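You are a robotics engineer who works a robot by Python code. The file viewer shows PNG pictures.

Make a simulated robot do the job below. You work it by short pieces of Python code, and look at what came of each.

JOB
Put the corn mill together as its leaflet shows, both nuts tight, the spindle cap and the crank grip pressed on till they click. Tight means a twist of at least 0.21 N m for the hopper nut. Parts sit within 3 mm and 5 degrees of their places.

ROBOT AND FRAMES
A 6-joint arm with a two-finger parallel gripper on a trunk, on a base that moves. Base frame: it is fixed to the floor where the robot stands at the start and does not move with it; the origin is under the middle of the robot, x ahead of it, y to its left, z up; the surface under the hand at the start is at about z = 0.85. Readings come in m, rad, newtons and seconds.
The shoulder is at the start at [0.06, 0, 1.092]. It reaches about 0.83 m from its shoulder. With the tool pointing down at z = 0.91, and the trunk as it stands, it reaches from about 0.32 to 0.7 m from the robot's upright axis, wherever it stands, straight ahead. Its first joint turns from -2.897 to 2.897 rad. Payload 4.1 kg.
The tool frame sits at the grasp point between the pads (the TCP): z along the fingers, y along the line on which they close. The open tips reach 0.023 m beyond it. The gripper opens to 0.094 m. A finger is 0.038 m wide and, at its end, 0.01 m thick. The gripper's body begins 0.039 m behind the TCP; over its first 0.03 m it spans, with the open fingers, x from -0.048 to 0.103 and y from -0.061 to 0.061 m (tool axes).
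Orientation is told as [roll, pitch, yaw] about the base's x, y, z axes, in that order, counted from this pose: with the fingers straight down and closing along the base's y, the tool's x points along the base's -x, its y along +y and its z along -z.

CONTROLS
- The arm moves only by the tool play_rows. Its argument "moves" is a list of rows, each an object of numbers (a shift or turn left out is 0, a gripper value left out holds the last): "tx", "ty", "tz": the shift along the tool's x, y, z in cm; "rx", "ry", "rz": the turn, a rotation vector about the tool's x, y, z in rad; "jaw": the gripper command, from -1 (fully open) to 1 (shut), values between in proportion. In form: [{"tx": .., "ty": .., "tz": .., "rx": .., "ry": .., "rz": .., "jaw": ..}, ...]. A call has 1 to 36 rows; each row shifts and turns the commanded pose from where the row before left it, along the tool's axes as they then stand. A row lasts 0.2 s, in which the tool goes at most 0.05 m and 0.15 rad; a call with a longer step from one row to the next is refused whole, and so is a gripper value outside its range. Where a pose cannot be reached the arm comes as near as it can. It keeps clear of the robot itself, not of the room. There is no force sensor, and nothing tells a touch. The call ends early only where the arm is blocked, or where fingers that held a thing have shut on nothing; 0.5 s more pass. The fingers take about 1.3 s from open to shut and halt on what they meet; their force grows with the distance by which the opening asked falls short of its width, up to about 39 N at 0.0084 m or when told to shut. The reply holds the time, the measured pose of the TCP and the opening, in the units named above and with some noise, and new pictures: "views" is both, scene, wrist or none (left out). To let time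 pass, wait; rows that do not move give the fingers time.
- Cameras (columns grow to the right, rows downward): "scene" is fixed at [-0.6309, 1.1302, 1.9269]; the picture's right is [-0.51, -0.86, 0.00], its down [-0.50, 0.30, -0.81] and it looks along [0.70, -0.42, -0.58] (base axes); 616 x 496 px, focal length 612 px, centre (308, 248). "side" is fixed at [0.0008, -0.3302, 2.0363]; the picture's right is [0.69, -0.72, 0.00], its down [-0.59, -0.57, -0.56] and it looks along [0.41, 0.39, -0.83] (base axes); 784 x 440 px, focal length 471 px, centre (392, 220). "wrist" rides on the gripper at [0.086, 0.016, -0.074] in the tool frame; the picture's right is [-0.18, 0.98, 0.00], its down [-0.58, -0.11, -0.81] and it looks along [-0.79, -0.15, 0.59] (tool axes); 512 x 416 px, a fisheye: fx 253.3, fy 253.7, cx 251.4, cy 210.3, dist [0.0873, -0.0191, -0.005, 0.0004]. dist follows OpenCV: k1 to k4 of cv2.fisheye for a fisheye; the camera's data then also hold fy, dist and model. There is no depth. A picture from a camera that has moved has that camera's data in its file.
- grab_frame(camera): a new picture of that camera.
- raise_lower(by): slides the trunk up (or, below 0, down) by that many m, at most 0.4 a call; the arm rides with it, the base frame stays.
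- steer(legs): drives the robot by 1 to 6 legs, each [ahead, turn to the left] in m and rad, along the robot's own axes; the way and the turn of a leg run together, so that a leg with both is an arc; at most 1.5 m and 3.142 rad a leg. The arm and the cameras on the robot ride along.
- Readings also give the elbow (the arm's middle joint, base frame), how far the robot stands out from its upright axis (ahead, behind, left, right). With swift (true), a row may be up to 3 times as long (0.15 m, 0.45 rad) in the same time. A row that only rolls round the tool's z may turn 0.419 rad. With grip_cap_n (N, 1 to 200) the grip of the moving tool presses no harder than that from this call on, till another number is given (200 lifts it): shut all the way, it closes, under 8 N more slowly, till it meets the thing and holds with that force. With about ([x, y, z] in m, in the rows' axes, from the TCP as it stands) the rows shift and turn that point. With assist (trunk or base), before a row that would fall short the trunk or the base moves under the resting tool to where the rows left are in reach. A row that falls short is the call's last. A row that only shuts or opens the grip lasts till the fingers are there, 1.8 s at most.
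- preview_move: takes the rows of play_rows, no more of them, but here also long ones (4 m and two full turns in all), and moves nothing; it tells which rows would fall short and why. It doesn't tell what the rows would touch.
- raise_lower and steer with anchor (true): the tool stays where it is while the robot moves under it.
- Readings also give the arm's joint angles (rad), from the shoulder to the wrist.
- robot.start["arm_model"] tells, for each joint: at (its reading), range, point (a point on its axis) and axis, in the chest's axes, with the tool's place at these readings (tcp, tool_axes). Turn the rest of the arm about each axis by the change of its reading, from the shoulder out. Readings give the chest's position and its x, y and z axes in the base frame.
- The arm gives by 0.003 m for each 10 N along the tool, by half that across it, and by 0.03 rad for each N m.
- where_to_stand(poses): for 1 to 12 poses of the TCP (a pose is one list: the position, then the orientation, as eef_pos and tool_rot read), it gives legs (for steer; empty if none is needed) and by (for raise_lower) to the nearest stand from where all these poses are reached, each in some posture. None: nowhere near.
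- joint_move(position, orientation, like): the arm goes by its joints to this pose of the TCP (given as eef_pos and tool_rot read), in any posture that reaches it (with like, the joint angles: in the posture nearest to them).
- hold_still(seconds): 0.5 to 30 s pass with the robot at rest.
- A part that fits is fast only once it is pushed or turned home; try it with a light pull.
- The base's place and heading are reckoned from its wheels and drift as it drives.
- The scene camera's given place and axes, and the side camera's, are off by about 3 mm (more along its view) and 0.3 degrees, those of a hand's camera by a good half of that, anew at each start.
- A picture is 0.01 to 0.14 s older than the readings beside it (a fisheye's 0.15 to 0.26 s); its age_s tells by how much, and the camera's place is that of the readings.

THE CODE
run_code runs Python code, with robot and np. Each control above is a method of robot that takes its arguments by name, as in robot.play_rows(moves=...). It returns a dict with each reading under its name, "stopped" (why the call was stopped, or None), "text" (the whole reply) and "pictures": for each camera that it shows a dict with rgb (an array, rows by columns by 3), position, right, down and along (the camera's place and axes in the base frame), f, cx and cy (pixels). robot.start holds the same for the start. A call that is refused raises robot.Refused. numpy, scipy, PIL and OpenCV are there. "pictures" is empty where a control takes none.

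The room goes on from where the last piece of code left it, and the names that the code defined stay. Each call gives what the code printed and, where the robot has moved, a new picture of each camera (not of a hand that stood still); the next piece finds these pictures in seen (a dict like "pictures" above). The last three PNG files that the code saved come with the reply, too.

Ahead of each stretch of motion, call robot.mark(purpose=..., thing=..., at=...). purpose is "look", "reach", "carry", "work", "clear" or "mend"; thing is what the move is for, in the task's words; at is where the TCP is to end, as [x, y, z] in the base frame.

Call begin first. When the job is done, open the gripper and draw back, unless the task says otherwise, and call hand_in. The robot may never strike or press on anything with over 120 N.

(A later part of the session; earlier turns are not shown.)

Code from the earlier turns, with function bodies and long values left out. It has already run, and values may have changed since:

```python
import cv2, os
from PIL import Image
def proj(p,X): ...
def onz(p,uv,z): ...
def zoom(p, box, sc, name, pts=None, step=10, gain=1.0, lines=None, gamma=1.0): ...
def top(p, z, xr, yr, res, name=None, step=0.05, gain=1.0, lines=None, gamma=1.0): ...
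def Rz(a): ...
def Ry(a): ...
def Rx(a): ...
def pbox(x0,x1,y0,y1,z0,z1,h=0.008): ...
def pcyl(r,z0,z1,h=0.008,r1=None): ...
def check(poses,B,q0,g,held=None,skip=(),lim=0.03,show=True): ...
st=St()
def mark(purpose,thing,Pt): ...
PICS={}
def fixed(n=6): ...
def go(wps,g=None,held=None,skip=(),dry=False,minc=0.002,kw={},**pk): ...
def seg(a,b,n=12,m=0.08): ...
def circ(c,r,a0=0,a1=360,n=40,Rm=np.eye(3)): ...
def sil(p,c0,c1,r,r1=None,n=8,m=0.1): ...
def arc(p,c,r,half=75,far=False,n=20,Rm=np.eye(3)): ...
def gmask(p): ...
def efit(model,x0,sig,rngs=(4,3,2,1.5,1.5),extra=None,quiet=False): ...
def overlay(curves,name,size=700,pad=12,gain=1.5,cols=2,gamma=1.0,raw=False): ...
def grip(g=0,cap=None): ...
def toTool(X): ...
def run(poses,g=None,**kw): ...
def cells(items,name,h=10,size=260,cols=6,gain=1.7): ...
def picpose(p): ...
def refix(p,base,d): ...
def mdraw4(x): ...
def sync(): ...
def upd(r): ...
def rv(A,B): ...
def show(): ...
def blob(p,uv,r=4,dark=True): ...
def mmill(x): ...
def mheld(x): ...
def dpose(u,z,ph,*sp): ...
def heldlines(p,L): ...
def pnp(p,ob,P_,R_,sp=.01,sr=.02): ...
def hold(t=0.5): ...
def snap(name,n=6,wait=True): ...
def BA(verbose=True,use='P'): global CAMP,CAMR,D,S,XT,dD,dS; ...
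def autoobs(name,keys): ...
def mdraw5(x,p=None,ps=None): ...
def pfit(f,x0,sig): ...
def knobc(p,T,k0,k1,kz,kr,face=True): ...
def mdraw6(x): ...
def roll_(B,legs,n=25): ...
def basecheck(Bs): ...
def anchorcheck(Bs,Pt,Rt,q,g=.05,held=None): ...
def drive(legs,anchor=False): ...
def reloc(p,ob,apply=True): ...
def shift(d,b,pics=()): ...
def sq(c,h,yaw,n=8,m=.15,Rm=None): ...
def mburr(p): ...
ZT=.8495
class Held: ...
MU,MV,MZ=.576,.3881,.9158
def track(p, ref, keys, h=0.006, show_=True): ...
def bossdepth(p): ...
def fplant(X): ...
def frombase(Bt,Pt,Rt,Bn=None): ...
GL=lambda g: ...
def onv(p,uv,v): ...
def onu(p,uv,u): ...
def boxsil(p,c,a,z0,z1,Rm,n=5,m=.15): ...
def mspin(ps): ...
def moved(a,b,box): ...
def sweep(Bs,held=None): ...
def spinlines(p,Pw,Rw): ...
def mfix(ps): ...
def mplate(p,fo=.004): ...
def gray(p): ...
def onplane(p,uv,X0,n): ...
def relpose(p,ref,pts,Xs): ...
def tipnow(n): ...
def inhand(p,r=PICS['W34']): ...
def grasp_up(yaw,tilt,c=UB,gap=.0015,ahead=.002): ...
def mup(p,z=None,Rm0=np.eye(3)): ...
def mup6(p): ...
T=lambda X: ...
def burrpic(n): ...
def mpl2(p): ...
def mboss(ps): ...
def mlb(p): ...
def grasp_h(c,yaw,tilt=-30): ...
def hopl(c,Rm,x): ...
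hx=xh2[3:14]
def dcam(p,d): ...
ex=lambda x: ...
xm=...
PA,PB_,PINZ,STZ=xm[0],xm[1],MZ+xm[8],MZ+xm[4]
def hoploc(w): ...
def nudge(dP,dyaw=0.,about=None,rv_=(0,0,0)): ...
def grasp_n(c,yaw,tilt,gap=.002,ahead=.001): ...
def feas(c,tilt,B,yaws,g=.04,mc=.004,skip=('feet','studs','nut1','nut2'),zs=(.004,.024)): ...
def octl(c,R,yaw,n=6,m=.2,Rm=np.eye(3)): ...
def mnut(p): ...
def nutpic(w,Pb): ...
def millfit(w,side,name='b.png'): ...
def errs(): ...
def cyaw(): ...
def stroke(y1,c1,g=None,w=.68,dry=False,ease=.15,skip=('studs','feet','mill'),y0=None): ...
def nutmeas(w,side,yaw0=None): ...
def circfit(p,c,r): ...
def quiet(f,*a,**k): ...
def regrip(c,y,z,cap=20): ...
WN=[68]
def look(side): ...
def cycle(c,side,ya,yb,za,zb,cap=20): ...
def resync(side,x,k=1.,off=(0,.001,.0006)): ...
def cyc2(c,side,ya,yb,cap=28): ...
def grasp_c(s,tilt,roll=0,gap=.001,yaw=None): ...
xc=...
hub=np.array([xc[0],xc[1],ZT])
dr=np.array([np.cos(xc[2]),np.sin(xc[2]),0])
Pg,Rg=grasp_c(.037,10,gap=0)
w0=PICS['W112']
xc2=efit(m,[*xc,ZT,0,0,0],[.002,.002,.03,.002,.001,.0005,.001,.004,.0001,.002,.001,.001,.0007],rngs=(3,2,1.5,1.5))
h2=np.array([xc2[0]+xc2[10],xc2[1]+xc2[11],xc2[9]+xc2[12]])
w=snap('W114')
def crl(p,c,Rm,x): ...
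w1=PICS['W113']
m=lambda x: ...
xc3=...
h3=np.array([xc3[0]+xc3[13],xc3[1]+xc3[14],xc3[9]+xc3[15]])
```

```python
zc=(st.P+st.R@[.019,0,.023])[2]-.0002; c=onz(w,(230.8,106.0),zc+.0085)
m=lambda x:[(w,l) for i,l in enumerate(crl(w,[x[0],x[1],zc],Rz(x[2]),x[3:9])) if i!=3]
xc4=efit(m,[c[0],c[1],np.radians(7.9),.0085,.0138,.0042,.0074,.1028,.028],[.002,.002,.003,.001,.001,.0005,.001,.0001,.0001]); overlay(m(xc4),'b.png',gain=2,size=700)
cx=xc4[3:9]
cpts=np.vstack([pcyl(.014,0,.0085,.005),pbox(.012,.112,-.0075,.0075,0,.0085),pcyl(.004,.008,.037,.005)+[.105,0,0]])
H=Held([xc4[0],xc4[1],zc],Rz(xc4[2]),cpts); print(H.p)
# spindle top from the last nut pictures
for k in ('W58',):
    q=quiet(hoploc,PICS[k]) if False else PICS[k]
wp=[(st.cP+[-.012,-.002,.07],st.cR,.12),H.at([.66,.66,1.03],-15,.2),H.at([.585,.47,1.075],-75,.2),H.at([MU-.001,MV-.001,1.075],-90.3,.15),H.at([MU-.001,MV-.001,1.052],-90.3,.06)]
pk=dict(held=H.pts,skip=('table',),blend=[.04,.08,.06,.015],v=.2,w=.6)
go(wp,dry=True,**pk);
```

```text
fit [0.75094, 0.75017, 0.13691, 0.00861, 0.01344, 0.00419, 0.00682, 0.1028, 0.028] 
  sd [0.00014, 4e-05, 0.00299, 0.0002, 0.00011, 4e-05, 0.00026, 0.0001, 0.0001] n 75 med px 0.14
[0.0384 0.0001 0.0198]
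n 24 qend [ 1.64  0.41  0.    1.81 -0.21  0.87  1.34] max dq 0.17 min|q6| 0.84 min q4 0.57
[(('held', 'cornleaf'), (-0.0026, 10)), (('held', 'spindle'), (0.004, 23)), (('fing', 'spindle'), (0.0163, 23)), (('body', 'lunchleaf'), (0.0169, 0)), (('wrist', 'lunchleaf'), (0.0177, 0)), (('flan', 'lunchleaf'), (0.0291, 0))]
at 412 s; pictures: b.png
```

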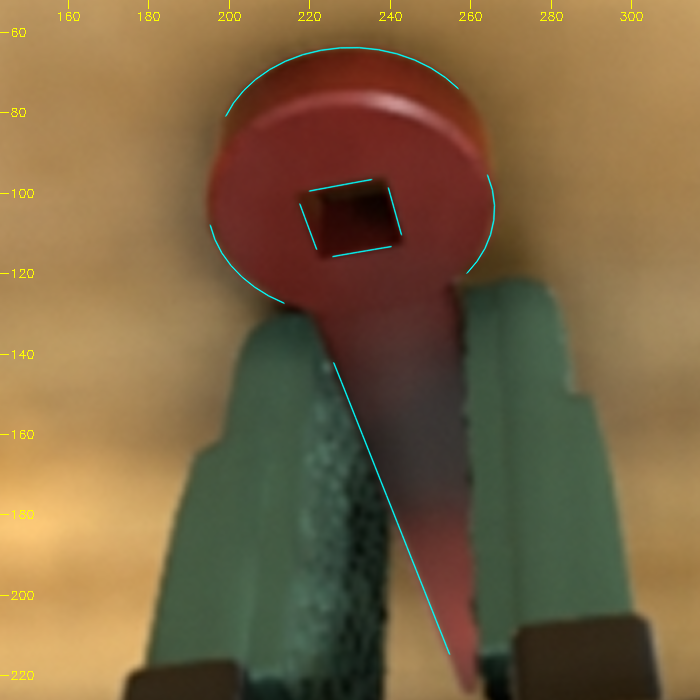

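```python
c0=np.array([xc4[0],xc4[1],zc]); k=1+.0013/(w['position'][2]-zc); c1=w['position']+(c0-w['position'])*k; cx=cx*k; cx[3]=.0075
H=Held(c1,Rz(xc4[2]),cpts); print(H.p)
wp=[(st.cP+[-.015,-.002,.07],st.cR,.12),H.at([.62,.69,1.03],-22,.2),H.at([.575,.48,1.075],-78,.2),H.at([MU-.001,MV-.001,1.075],-90.3,.15),H.at([MU-.001,MV-.001,1.053],-90.3,.06)]
mark('carry','crank',H.at([MU,MV,1.0275],-90.3)[0])
go(wp,minc=.004,**pk)
w=snap('W115'); WN[0]=116; show(); Pb=H.now(); S,D=fixed(12)
Ls=[proj(w,circ([MU,MV,PINZ],.002)),proj(w,circ([MU,MV,MZ+.0947],.00657))]+[proj(w,l) for l in sil(w,[MU,MV,1.011],[MU,MV,1.0275],.0055)]
Image.fromarray(np.hstack([zoom(w,(180,30,290,140),8,None,gain=1.8,lines=l) for l in (None,Ls)])).save('a.png')
ims=[]
for p in (S,D):
    c=proj(p,[MU,MV,1.045])[0]; ims.append(zoom(p,(c[0]-20,c[1]-20,c[0]+20,c[1]+20),17.5,None,gain=1.3,pts=proj(p,[[MU,MV,1.047]])))
Image.fromarray(np.hstack([cv2.resize(i,(700,700)) for i in ims])).save('c.png')
```

```text
[ 0.0377 -0.0002  0.0213]
n 23 qend [ 1.64  0.4   0.    1.81 -0.21  0.88  1.34] max dq 0.2 min|q6| 0.8 min q4 0.57
[(('held', 'spindle'), (0.0063, 22)), (('fing', 'spindle'), (0.0163, 22)), (('body', 'lunchleaf'), (0.0169, 0)), (('wrist', 'lunchleaf'), (0.0177, 0)), (('held', 'cornleaf'), (0.022, 9)), (('flan', 'lunchleaf'), (0.0291, 0))]
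t 416.9 stopped None P [0.5757 0.3546 1.0795] ytr [-89.83   9.72   0.09] g 0.0155 q [ 1.63   0.407  0.     1.805 -0.204  0.878  1.33 ] B [0.14   0.4864 1.2695 1.1545]
  pic-cmd mm [ 0.7  1.  -0.9] mrad [ 1.4 -1.   7.4]  pic-read mm [-2.4 -0.  -1.2] [-0.7  0.4 -0.3]
t 417.4 stopped None P [0.5759 0.3547 1.0797] ytr [-89.81   9.72   0.09] g 0.0155 q [ 1.63   0.407  0.     1.805 -0.204  0.878  1.33 ] B [0.1401 0.4864 1.2695 1.1545]
  pic-cmd mm [ 0.8  1.1 -0.7] mrad [ 1.4 -1.   7.7]  pic-read mm [-2.4 -0.1 -1.2] [-0.6  0.4 -0.1]
part at [0.5756 0.3883 1.0523] rot xyz deg [  0.06   0.08 -89.86] lean mrad [-1.  -1.4]
at 417 s; pictures: scene, wrist, side, a.png, c.png
```

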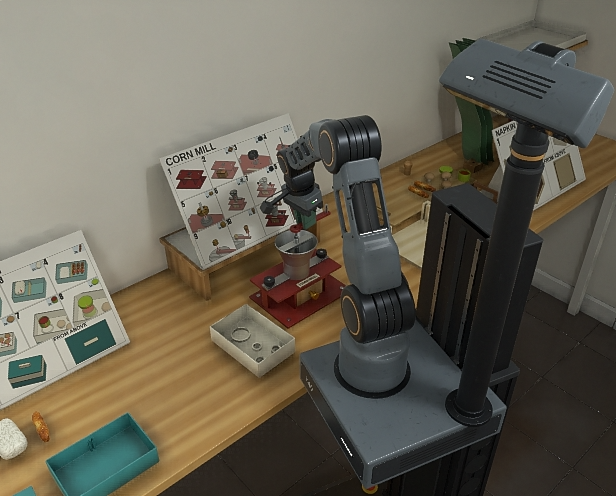

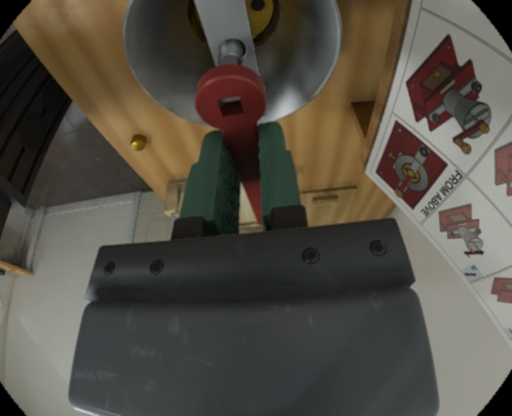

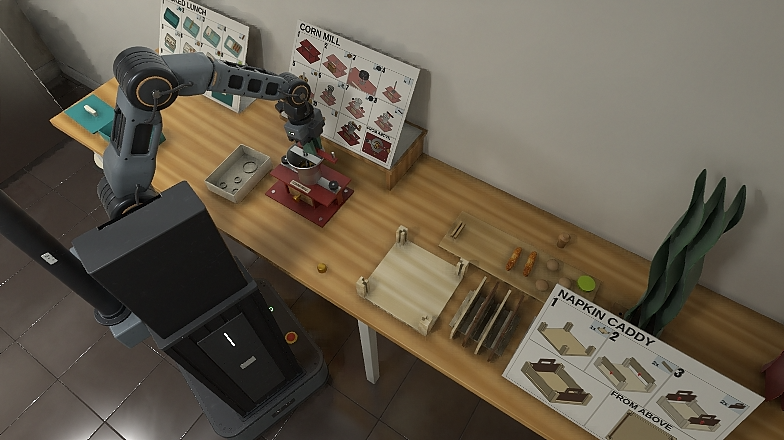

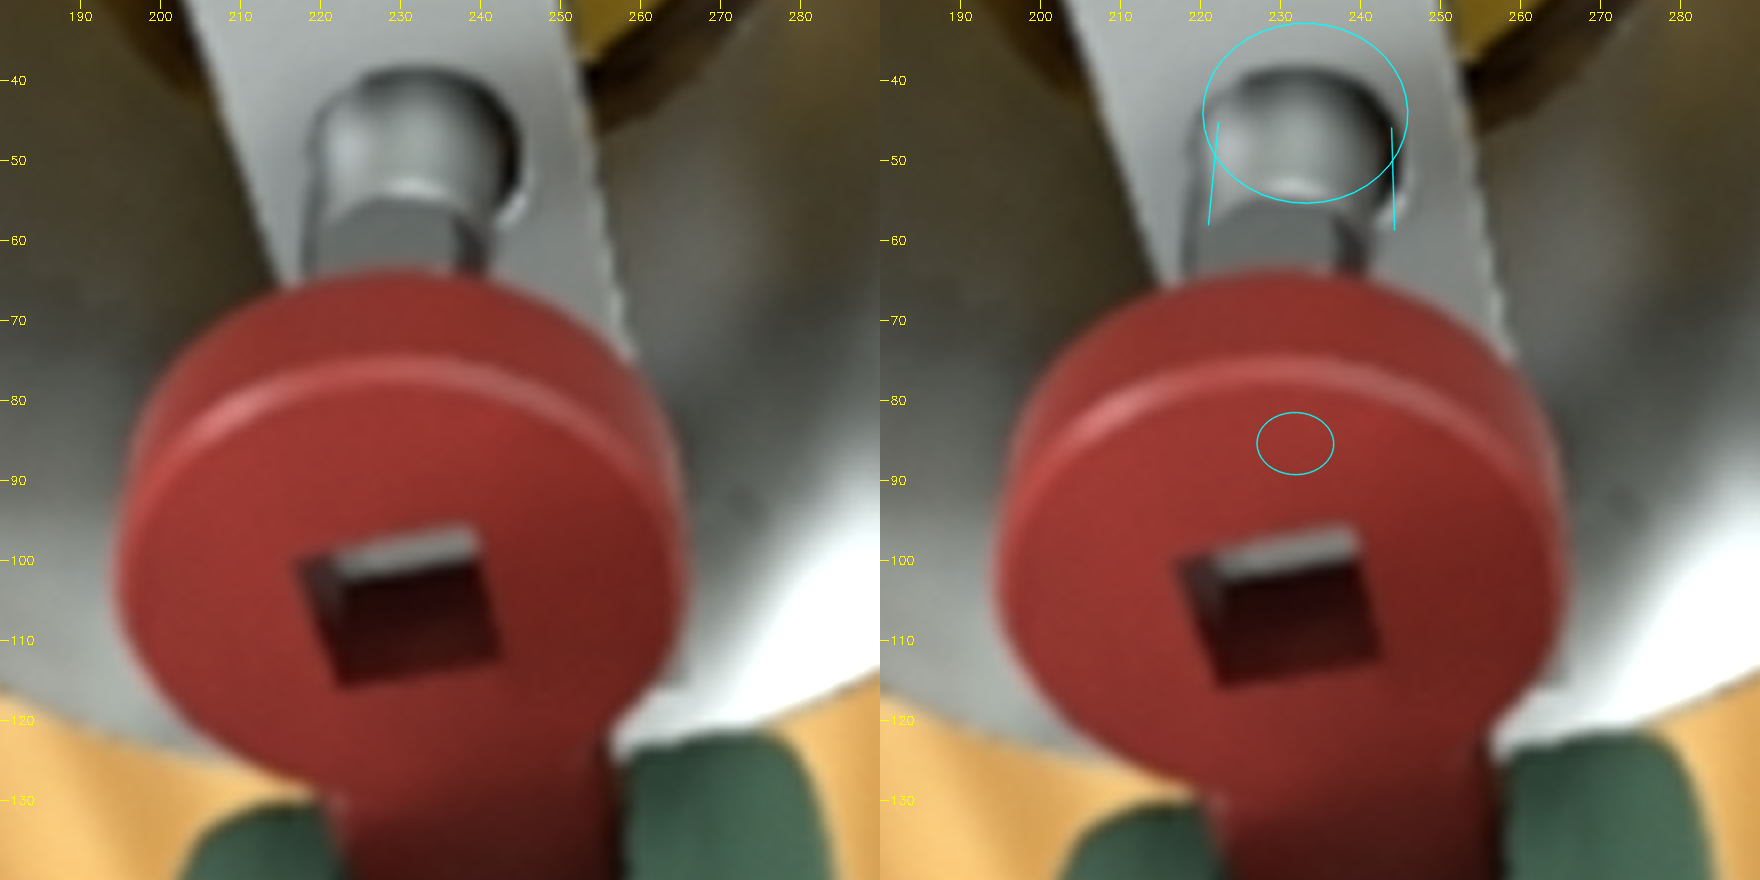

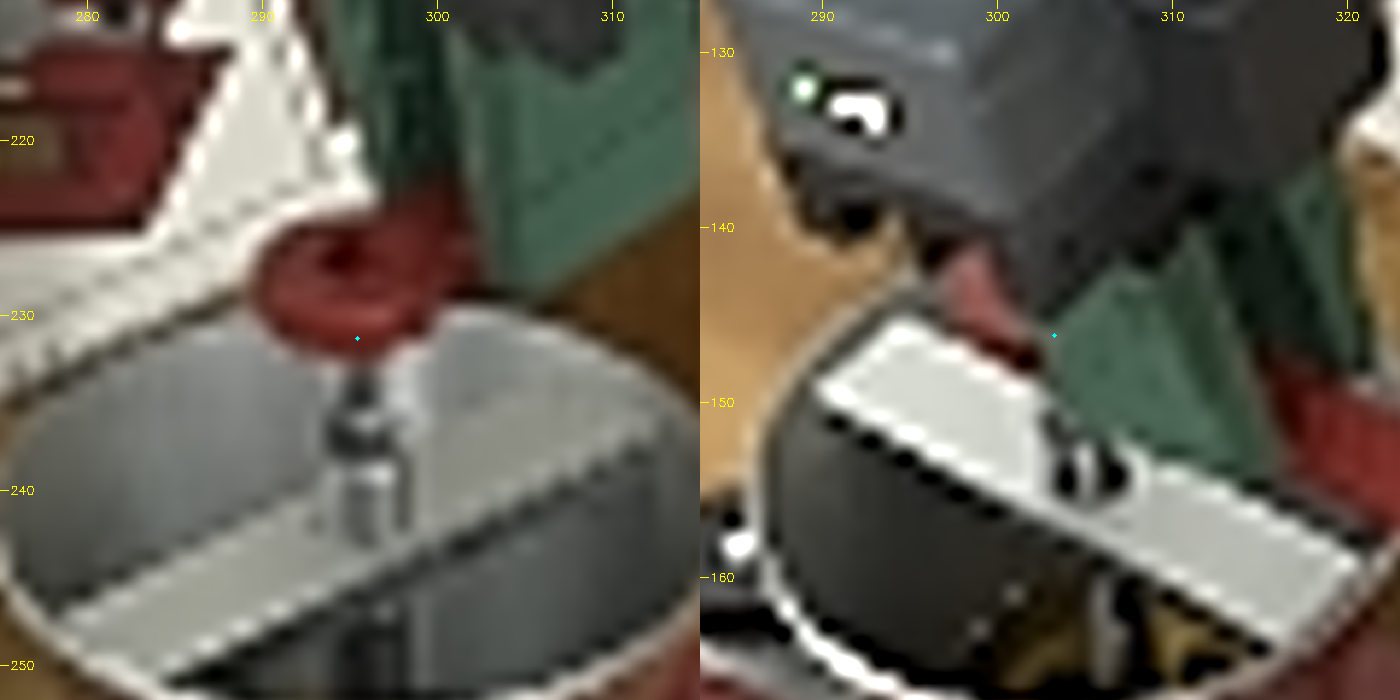

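```python
def spfit(w,name='a.png',shoulder=True):
    mk=gmask(w).copy(); Pw=w['P']+w['R']@H.p; Rw=w['R']@H.R
    cv2.fillConvexPoly(mk,cv2.convexHull(np.int32(proj(w,np.vstack([circ(Pw+[0,0,z],.015) for z in (0,.009)])))),1)
    q=dict(w); q['mask']=mk
    def m(x):
        c=np.array([x[0],x[1],x[2]]); s=c+[x[3],x[4],0]; Rm=Rz(np.radians(-90.15)+x[6]); L=hopl(c,Rm,hx); L=[circ(c+[0,0,hx[0]],hx[2],-20,110,14)]+L[1:3]+[L[5]]
        L+=sil(w,s+[0,0,.1],s+[0,0,x[5]],.0055,n=8)+([arc(w,s+[0,0,x[5]],.005,50,n=10)] if shoulder else [])
        return [(q,l) for l in L]
    x=efit(m,[MU-.0005,MV-.0025,MZ+.001,-.001,0,.1125,0],[.002,.002,.002,.0005,.0005,.0015,.01],rngs=(4,3,2,1.5,1.5)); overlay(m(x),name,gain=1.8,size=1000)
    print('hub - spindle mm',np.round((Pw-[x[0]+x[3],x[1]+x[4],x[2]+x[5]])*1000,2)); return x
xs=spfit(w)
w52=dcam(PICS['W52'],xm[27:33]); 
for nm,uv,du in (('sq top',(208.5,185),.0031),('sq chamfer end',(215.7,185),.004),('sq bottom',(223.7,185),.004),('shoulder',(230.5,185),.0052)): print(nm,onu(w52,uv,MU+du))
```

```text
fit [0.57509, 0.38591, 0.91692, -0.0004, 0.00242, 0.11303, 0.00732] 
  sd [5e-05, 0.00011, 0.00014, 0.00022, 0.00069, 0.00128, 0.00503] n 96 med px 0.26
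hub - spindle mm [ 0.91 -0.07 22.39]
sq top [0.5791 0.3885 1.0355]
sq chamfer end [0.58   0.3882 1.0339]
sq bottom [0.58   0.388  1.0276]
shoulder [0.5812 0.3877 1.0264]
at 417 s; pictures: a.png
```

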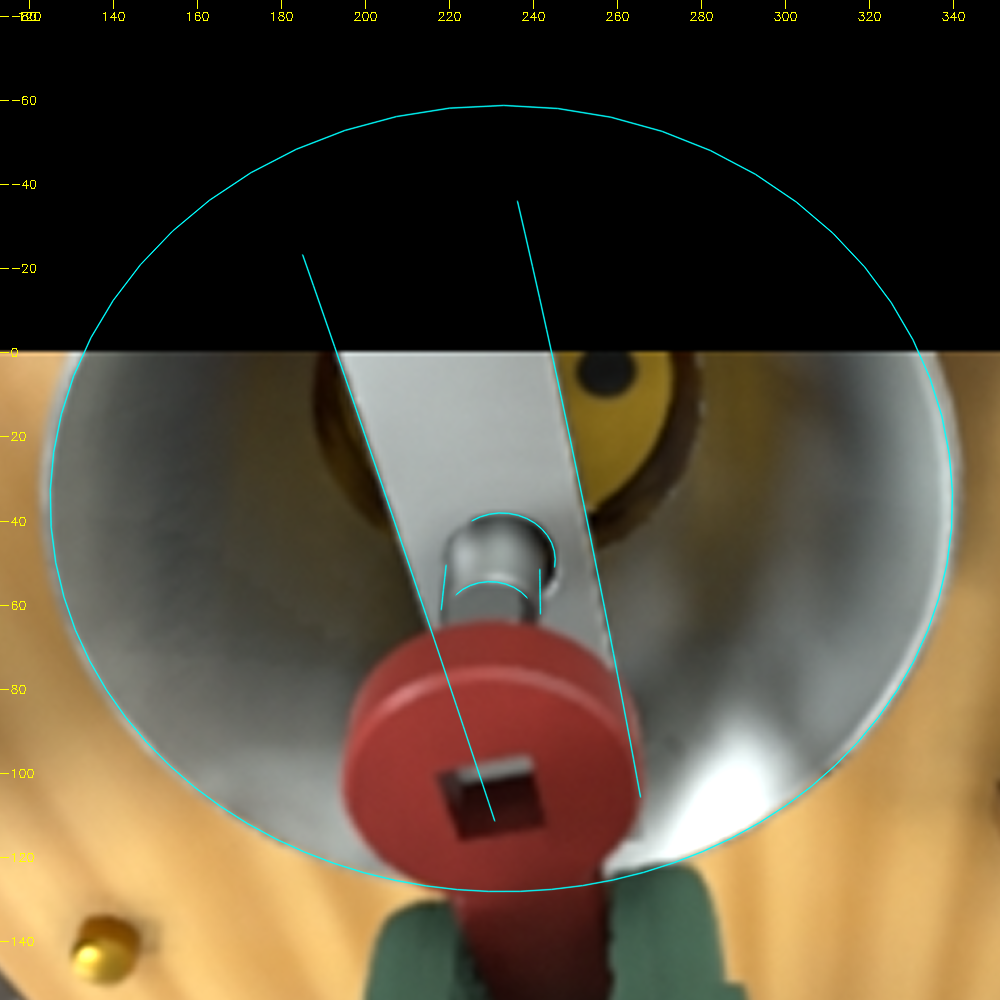

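```python
ims=[]
for k,off in (('W58',(-.0005,-.0008)),('W57',(-.0028,-.0012)),('W52',(0,.0027))):
    p=PICS[k]; c=np.array([MU+off[0],MV+off[1],1.0345]); ims.append(cv2.resize(top(p,1.0345,(c[0]-.012,c[0]+.012),(c[1]-.012,c[1]+.012),.00004,gain=2.2,step=.005,lines=sq(c,.004,np.radians(-.3),m=0)),(600,600)))
Image.fromarray(np.hstack(ims)).save('a.png')
```

```text
at 417 s; pictures: a.png
```

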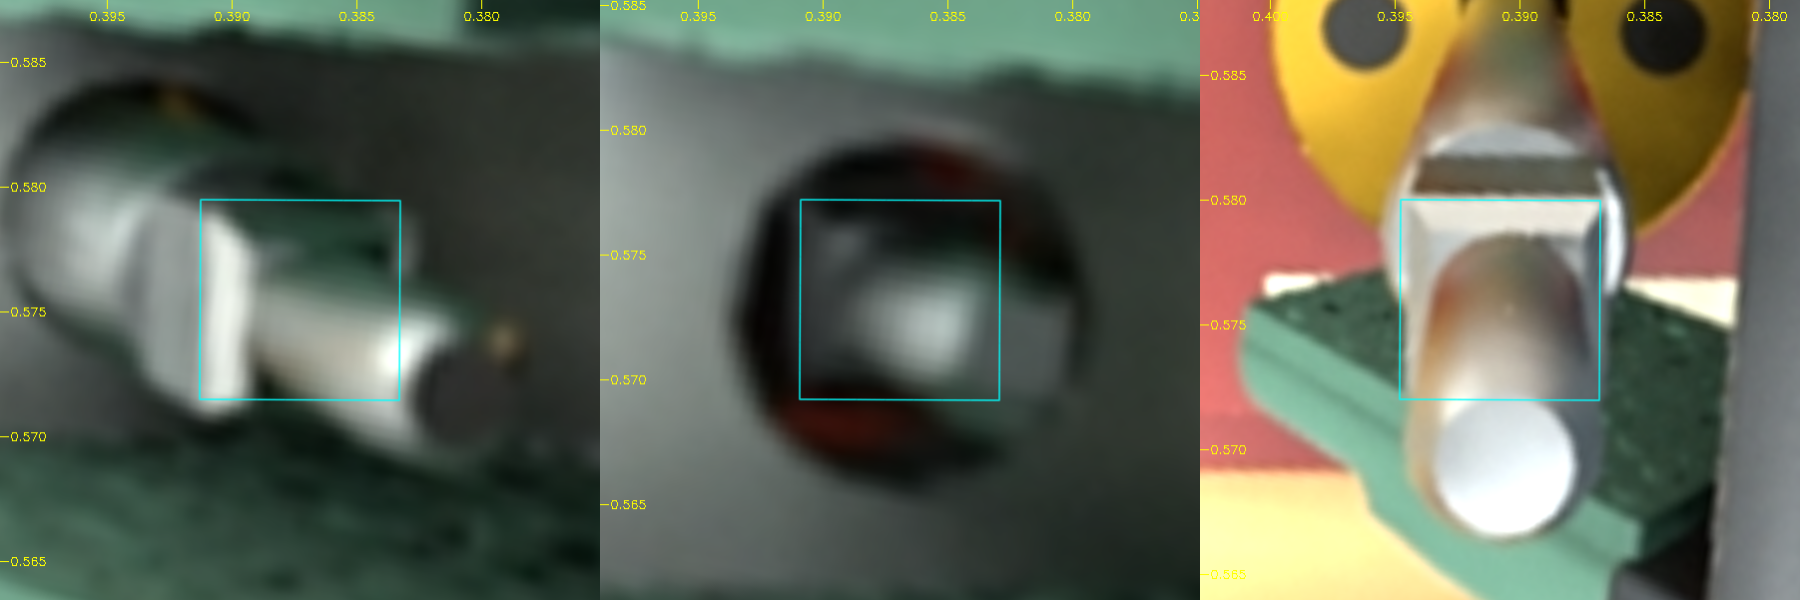

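```python
e0=errs()
quiet(go,[nudge([-.0012,-.0017,-.001],-.4)+(.015,),nudge([-.0012,-.0017,-.0075],-.4)+(.015,)],blend=.001,skip=('spindle',)); e=errs()
if e[2]-e0[2]<1.7: quiet(go,[nudge([0,0,-.0055])+(.015,)],skip=('spindle',))
def crankpic():
    w=snap('W%d'%WN[0]); WN[0]+=1; errs(); Pb=H.now(); Rw=st.R@H.R
    Ls=[proj(w,circ([*Pb[:2],PINZ+.0005],.002))]+[proj(w,l) for l in crl(w,Pb,Rw,cx)]
    Image.fromarray(np.hstack([zoom(w,(185,50,280,145),9,None,gain=1.8,lines=l) for l in (None,Ls)])).save('a.png'); return w
w=crankpic()
```

```text
err pic/read/fk [[0.6, 1.2, -0.7, 1.4, -1.0, 7.7], [3.0, 1.3, 0.6, 2.1, -1.4, 7.7], [2.6, 2.3, -0.5, 2.8, -0.5, 11.0]]
  err pic/read/fk [[1.6, 0.1, -0.5, -2.8, 2.1, -0.3], [2.2, -0.2, -0.5, -1.9, 3.6, -0.1], [1.9, 1.6, -0.7, -1.5, 4.4, 2.3]]
  err pic/read/fk [[1.0, -0.8, -0.6, -2.3, 3.1, 1.2], [2.4, 0.8, -0.2, -0.9, 3.6, -0.1], [2.6, 1.6, -0.2, -0.6, 4.0, 2.9]]
part at [0.5748 0.3846 1.0394] rot xyz deg [ -0.18  -0.13 -90.63] lean mrad [3.1 2.3]
at 420 s; pictures: scene, wrist, side, a.png
```

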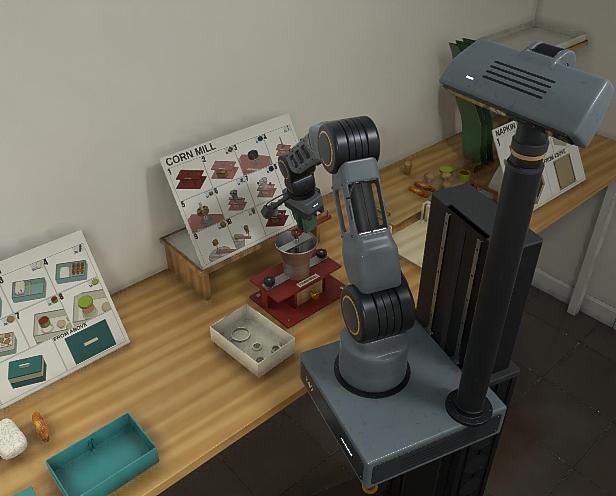

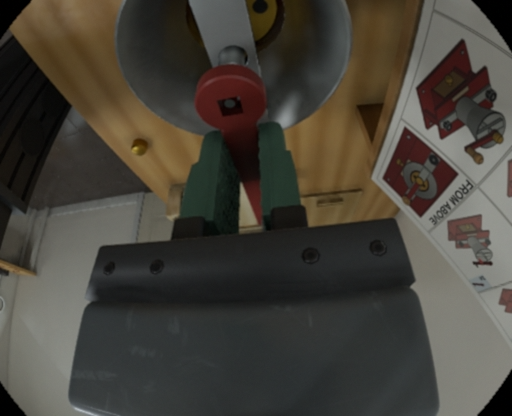

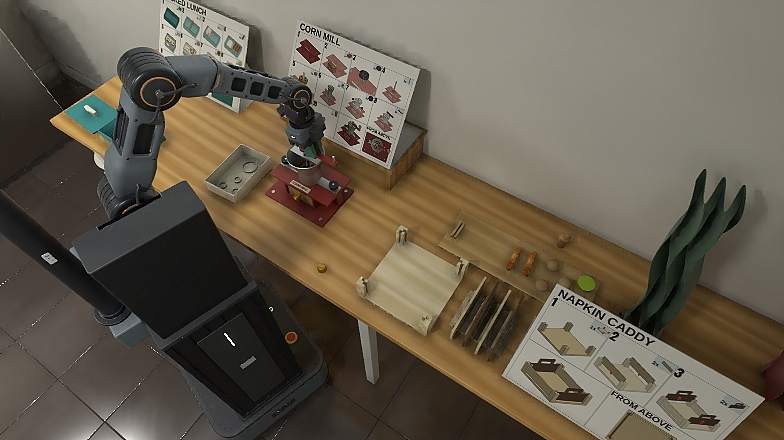

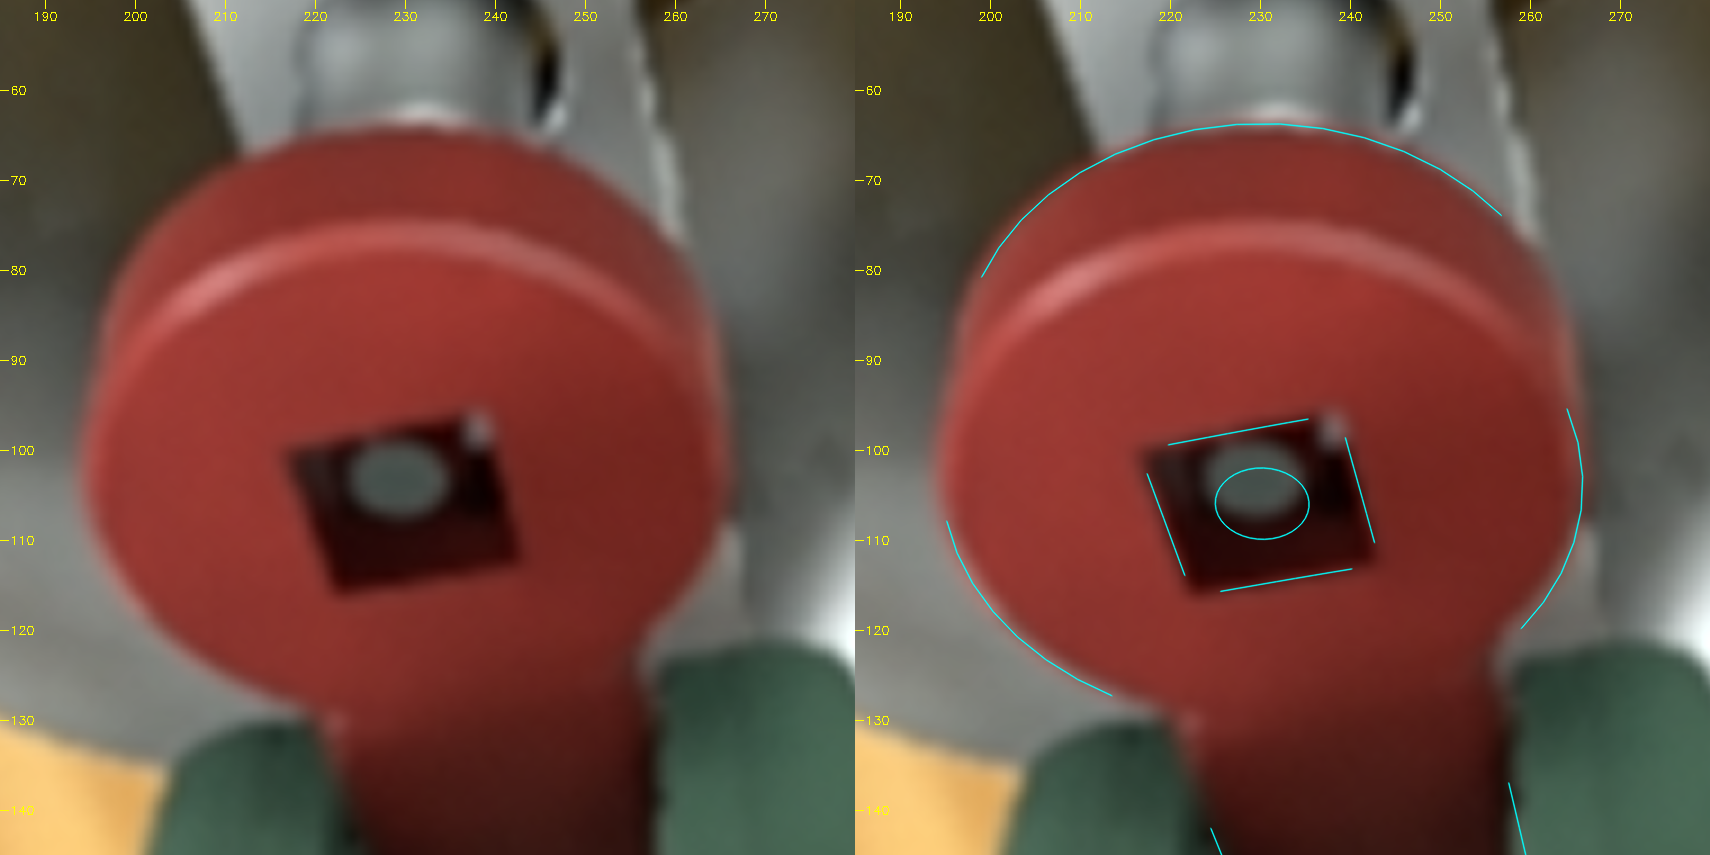

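```python
quiet(go,[nudge([-.0001,.0007,-.001])+(.012,),nudge([-.0001,.0007,-.008])+(.015,)],blend=.001,skip=('spindle',)); e=errs()
if e[2]<1.5: quiet(go,[nudge([0,0,-.0065])+(.015,)],skip=('spindle',))
w=crankpic()
```

```text
err pic/read/fk [[0.7, 0.4, 0.5, -2.4, 3.3, 0.7], [1.3, 1.2, 1.8, -0.9, 3.6, -0.1], [2.2, 1.9, 0.3, -0.6, 4.2, 2.8]]
  err pic/read/fk [[1.2, 0.3, 0.4, 2.4, 0.1, -1.1], [2.2, 0.7, 1.8, 3.1, 0.6, 0.4], [2.3, 1.6, 1.5, 3.8, 1.9, 0.5]]
part at [0.5749 0.3864 1.0259] rot xyz deg [ -0.01   0.14 -90.76] lean mrad [ 0.1 -2.4]
at 422 s; pictures: scene, wrist, side, a.png
```

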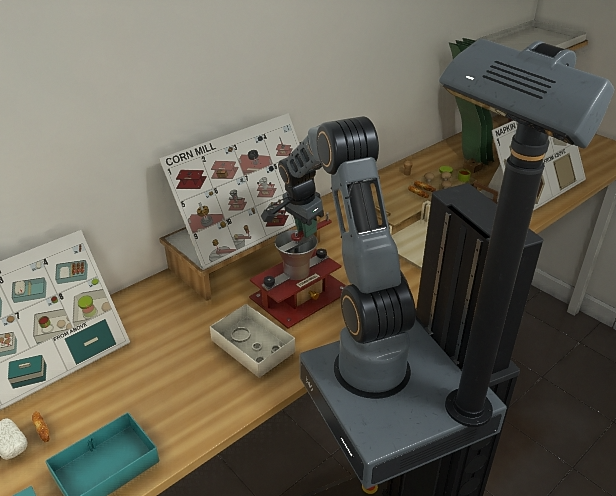

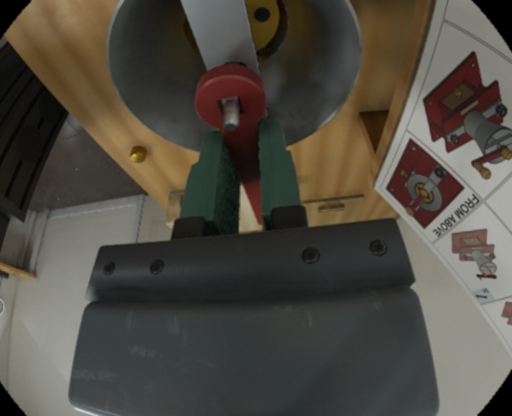

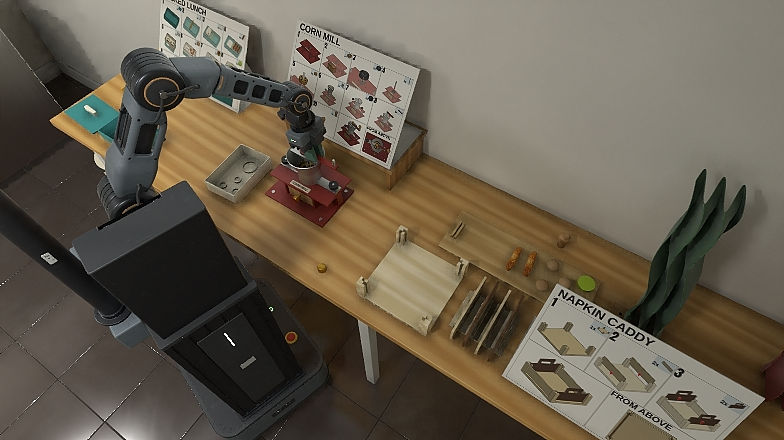

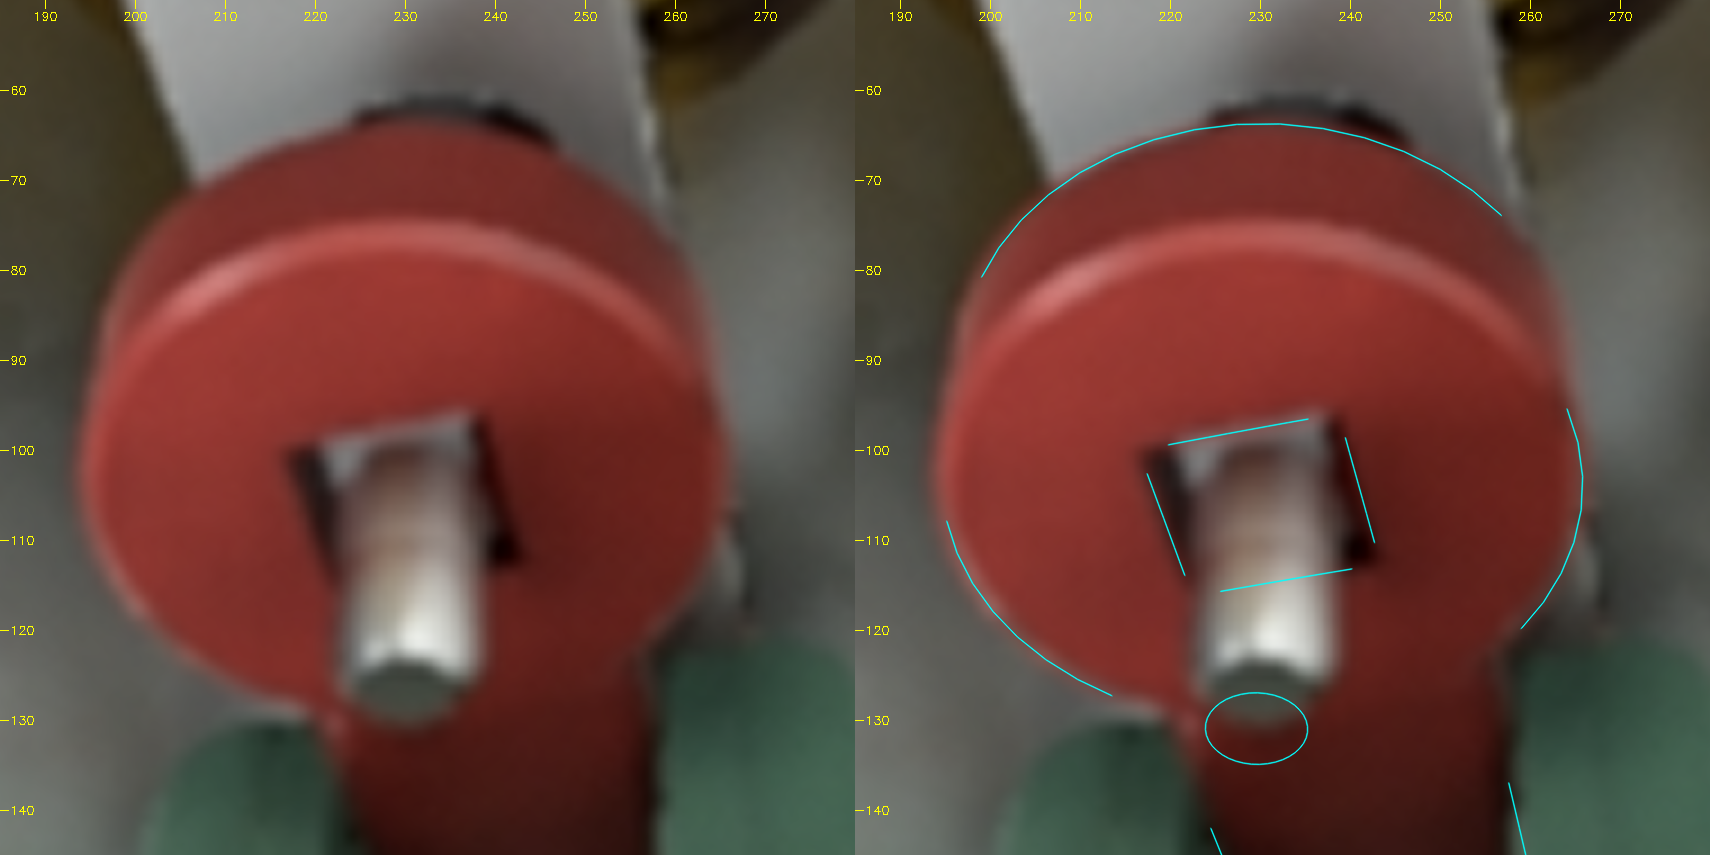

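```python
mark('work','crank',st.cP)
quiet(go,[nudge([0,0,-.003])+(.012,)],skip=('spindle',)); w=crankpic()
```

```text
err pic/read/fk [[1.6, 0.6, 5.9, 9.4, -2.1, 0.8], [2.6, 1.3, 4.7, 10.0, -3.5, 1.0], [2.8, 2.3, 4.6, 9.4, 0.2, 4.5]]
part at [0.5753 0.3867 1.0284] rot xyz deg [  0.11   0.54 -90.66] lean mrad [-2.1 -9.4]
at 423 s; pictures: scene, wrist, side, a.png
```

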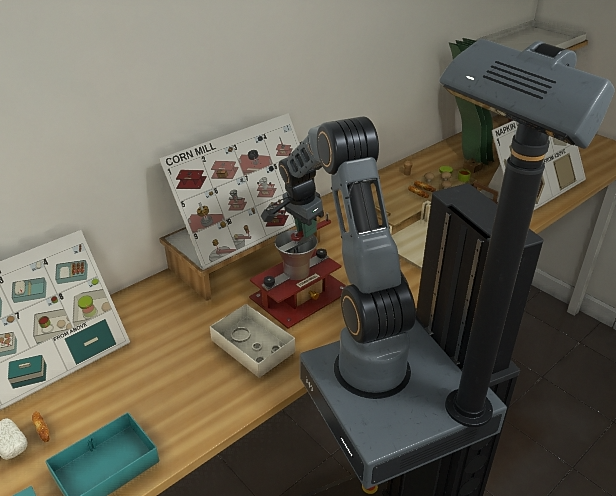

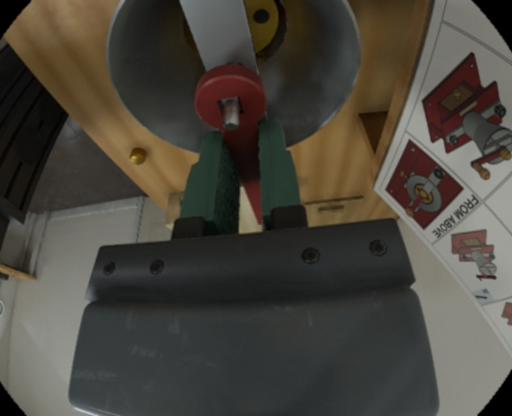

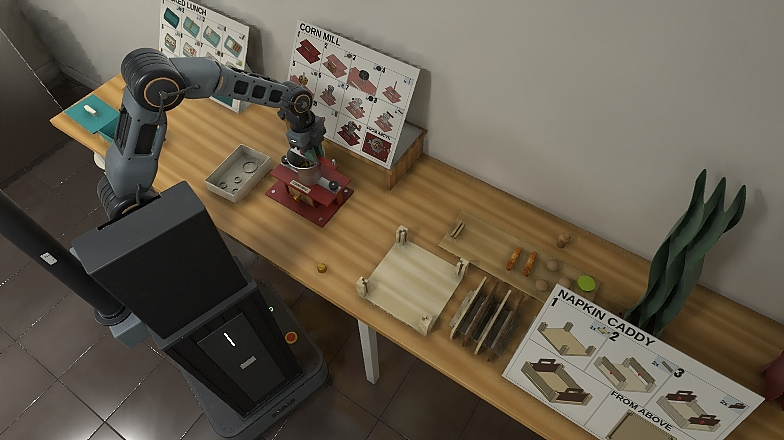

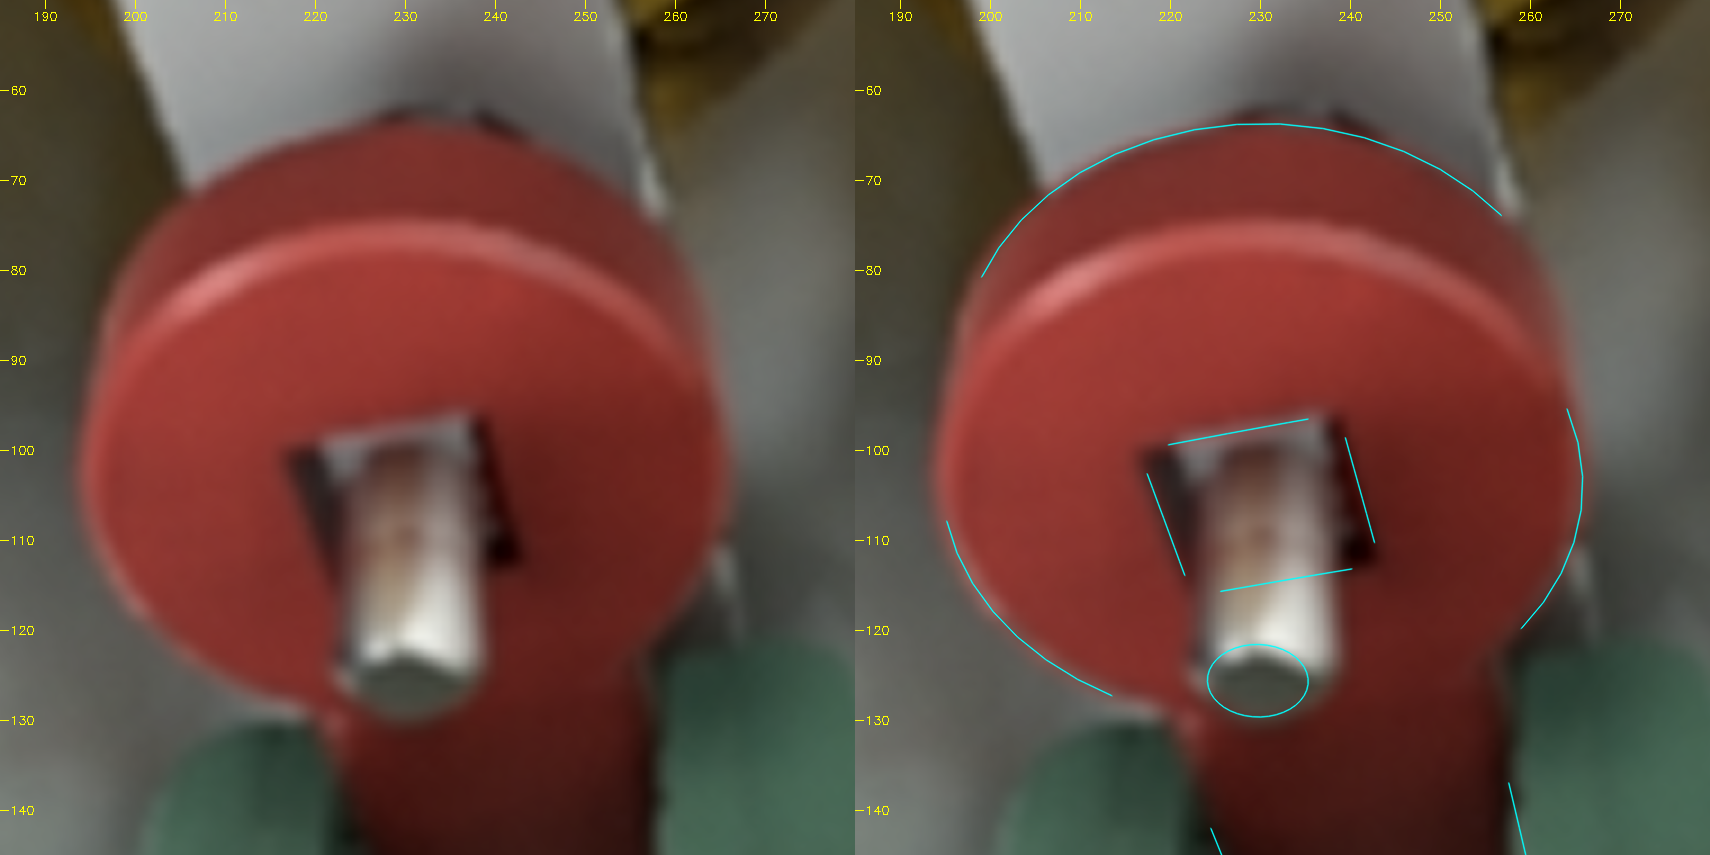

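```python
mark('clear','crank',st.cP+[0,0,.06])
quiet(run,[(st.cP,st.cR),(st.cP+[0,0,.004],st.cR)]); quiet(grip,.04); w=crankpic()
Pb=st.P+st.R@H.p
def m(x):
    Rm=Rz(x[3])@Ry(x[4])@Rx(x[5]); return [(w,l) for l in crl(w,x[:3],Rm,np.r_[cx[:4],.1,.028])]
xk=efit(m,[*Pb,np.radians(-90.5),0,0],[.002,.002,.0005,.05,.05,.01]); print(np.degrees(xk[3:])); overlay(m(xk),'b.png',gain=1.8,size=800,pad=30)
S,D=fixed(12)
ims=[]
for p in (S,D,PICS['W61'],PICS['W63'],PICS['W115'],PICS['W118']):
    c=proj(p,[.367,.19,.86])[0]; h=10 if p is S or p is D else 22; ims.append(cv2.resize(zoom(p,(c[0]-h,c[1]-h,c[0]+h,c[1]+h),200/h,None,gain=1.5,lines=[proj(p,circ([.367,.19,ZT],.0135))]),(400,400)))
Image.fromarray(np.vstack([np.hstack(ims[:3]),np.hstack(ims[3:])])).save('c.png')
for tilt in (-46,-35,-25):
    for y in (-50,-40,-25,-10,10):
        print(tilt,y,end=' '); check([grasp_n([.367,.19,ZT+z],y,tilt) for z in (.2,.06,0)],st.B,st.q,.04,skip=('cap','table'))
```

```text
err pic/read/fk [[1.7, -1.0, 0.5, 1.9, 1.8, -1.8], [2.1, 0.6, 0.9, 2.1, 3.5, -1.1], [2.2, 1.0, 2.0, 2.4, 2.5, 1.8]]
part at [0.5754 0.3851 1.027 ] rot xyz deg [ -0.1    0.11 -90.8 ] lean mrad [ 1.8 -1.9]
fit [0.57591, 0.38539, 1.02832, -1.53802, -0.08748, 0.02208] 
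  sd [0.00017, 0.00037, 0.0004, 0.00476, 0.01771, 0.01723] n 69 med px 0.42
[-88.1221  -5.0124   1.2649]
-46 -50 n 3 qend [ 2.27  1.17  0.    1.29 -0.09  1.48 -0.08] max dq 1.47 min|q6| 1.48 min q4 1.29
[(('elb', 'column'), (-0.0031, 1)), (('upa', 'column'), (-0.0015, 1))]
-46 -40 n 3 qend [ 2.22  1.16  0.    1.32 -0.19  1.45 -0.16] max dq 1.58 min|q6| 1.45 min q4 1.32
[(('elb', 'column'), (0.0039, 1)), (('upa', 'column'), (0.0059, 0))]
-46 -25 n 3 qend [ 2.16  1.13  0.    1.38 -0.33  1.38 -0.27] max dq 1.73 min|q6| 1.38 min q4 1.38
[(('elb', 'column'), (0.0117, 1)), (('upa', 'column'), (0.0184, 2))]
-46 -10 n 3 qend [ 2.11  1.09  0.    1.48 -0.48  1.29 -0.35] max dq 1.87 min|q6| 1.29 min q4 1.48
[(('elb', 'column'), (0.017, 1)), (('upa', 'column'), (0.0297, 2))]
-46 10 n 3 qend [ 2.04  1.03  0.    1.64 -0.7   1.13 -0.43] max dq 2.02 min|q6| 1.13 min q4 1.64
[(('elb', 'column'), (0.0264, 1))]
-35 -50 n 3 qend [ 2.27  1.04  0.    1.49 -0.08  1.21 -0.08] max dq 1.47 min|q6| 1.21 min q4 1.49
[(('elb', 'column'), (-0.0082, 1)), (('upa', 'column'), (-0.0026, 1))]
-35 -40 n 3 qend [ 2.24  1.03  0.    1.51 -0.17  1.2  -0.16] max dq 1.58 min|q6| 1.2 min q4 1.51
[(('elb', 'column'), (-0.0031, 1)), (('upa', 'column'), (0.0029, 1))]
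-35 -25 n 3 qend [ 2.19  1.01  0.    1.56 -0.3   1.14 -0.28] max dq 1.75 min|q6| 1.14 min q4 1.56
[(('elb', 'column'), (0.0021, 1)), (('upa', 'column'), (0.0128, 1))]
-35 -10 n 3 qend [ 2.15  0.98  0.    1.63 -0.44  1.06 -0.38] max dq 1.9 min|q6| 1.06 min q4 1.63
[(('elb', 'column'), (0.0047, 1)), (('upa', 'column'), (0.0217, 1))]
-35 10 n 3 qend [ 2.1   0.94  0.    1.74 -0.65  0.93 -0.49] max dq 2.1 min|q6| 0.93 min q4 1.74
[(('elb', 'column'), (0.0144, 1))]
-25 -50 n 3 qend [ 2.28  0.94  0.    1.66 -0.07  0.98 -0.09] max dq 1.48 min|q6| 0.98 min q4 1.66
[(('elb', 'column'), (-0.0089, 2)), (('upa', 'column'), (-0.0041, 2))]
-25 -40 n 3 qend [ 2.26  0.94  0.    1.67 -0.15  0.96 -0.18] max dq 1.6 min|q6| 0.96 min q4 1.67
[(('elb', 'column'), (-0.0058, 2)), (('upa', 'column'), (-0.0006, 2))]
-25 -25 n 3 qend [ 2.22  0.92  0.    1.7  -0.27  0.92 -0.31] max dq 1.78 min|q6| 0.92 min q4 1.7
[(('elb', 'column'), (-0.0011, 2)), (('upa', 'column'), (0.0061, 2))]
-25 -10 n 3 qend [ 2.19  0.9   0.    1.75 -0.39  0.86 -0.44] max dq 1.96 min|q6| 0.86 min q4 1.75
[(('elb', 'column'), (0.0022, 2)), (('upa', 'column'), (0.0125, 2))]
-25 10 n 3 qend [ 2.16  0.87  0.    1.83 -0.57  0.75 -0.58] max dq 2.2 min|q6| 0.75 min q4 1.83
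[(('elb', 'column'), (0.0038, 2)), (('upa', 'column'), (0.0191, 1))]
at 425 s; pictures: scene, wrist, side, a.png, b.png, c.png
```

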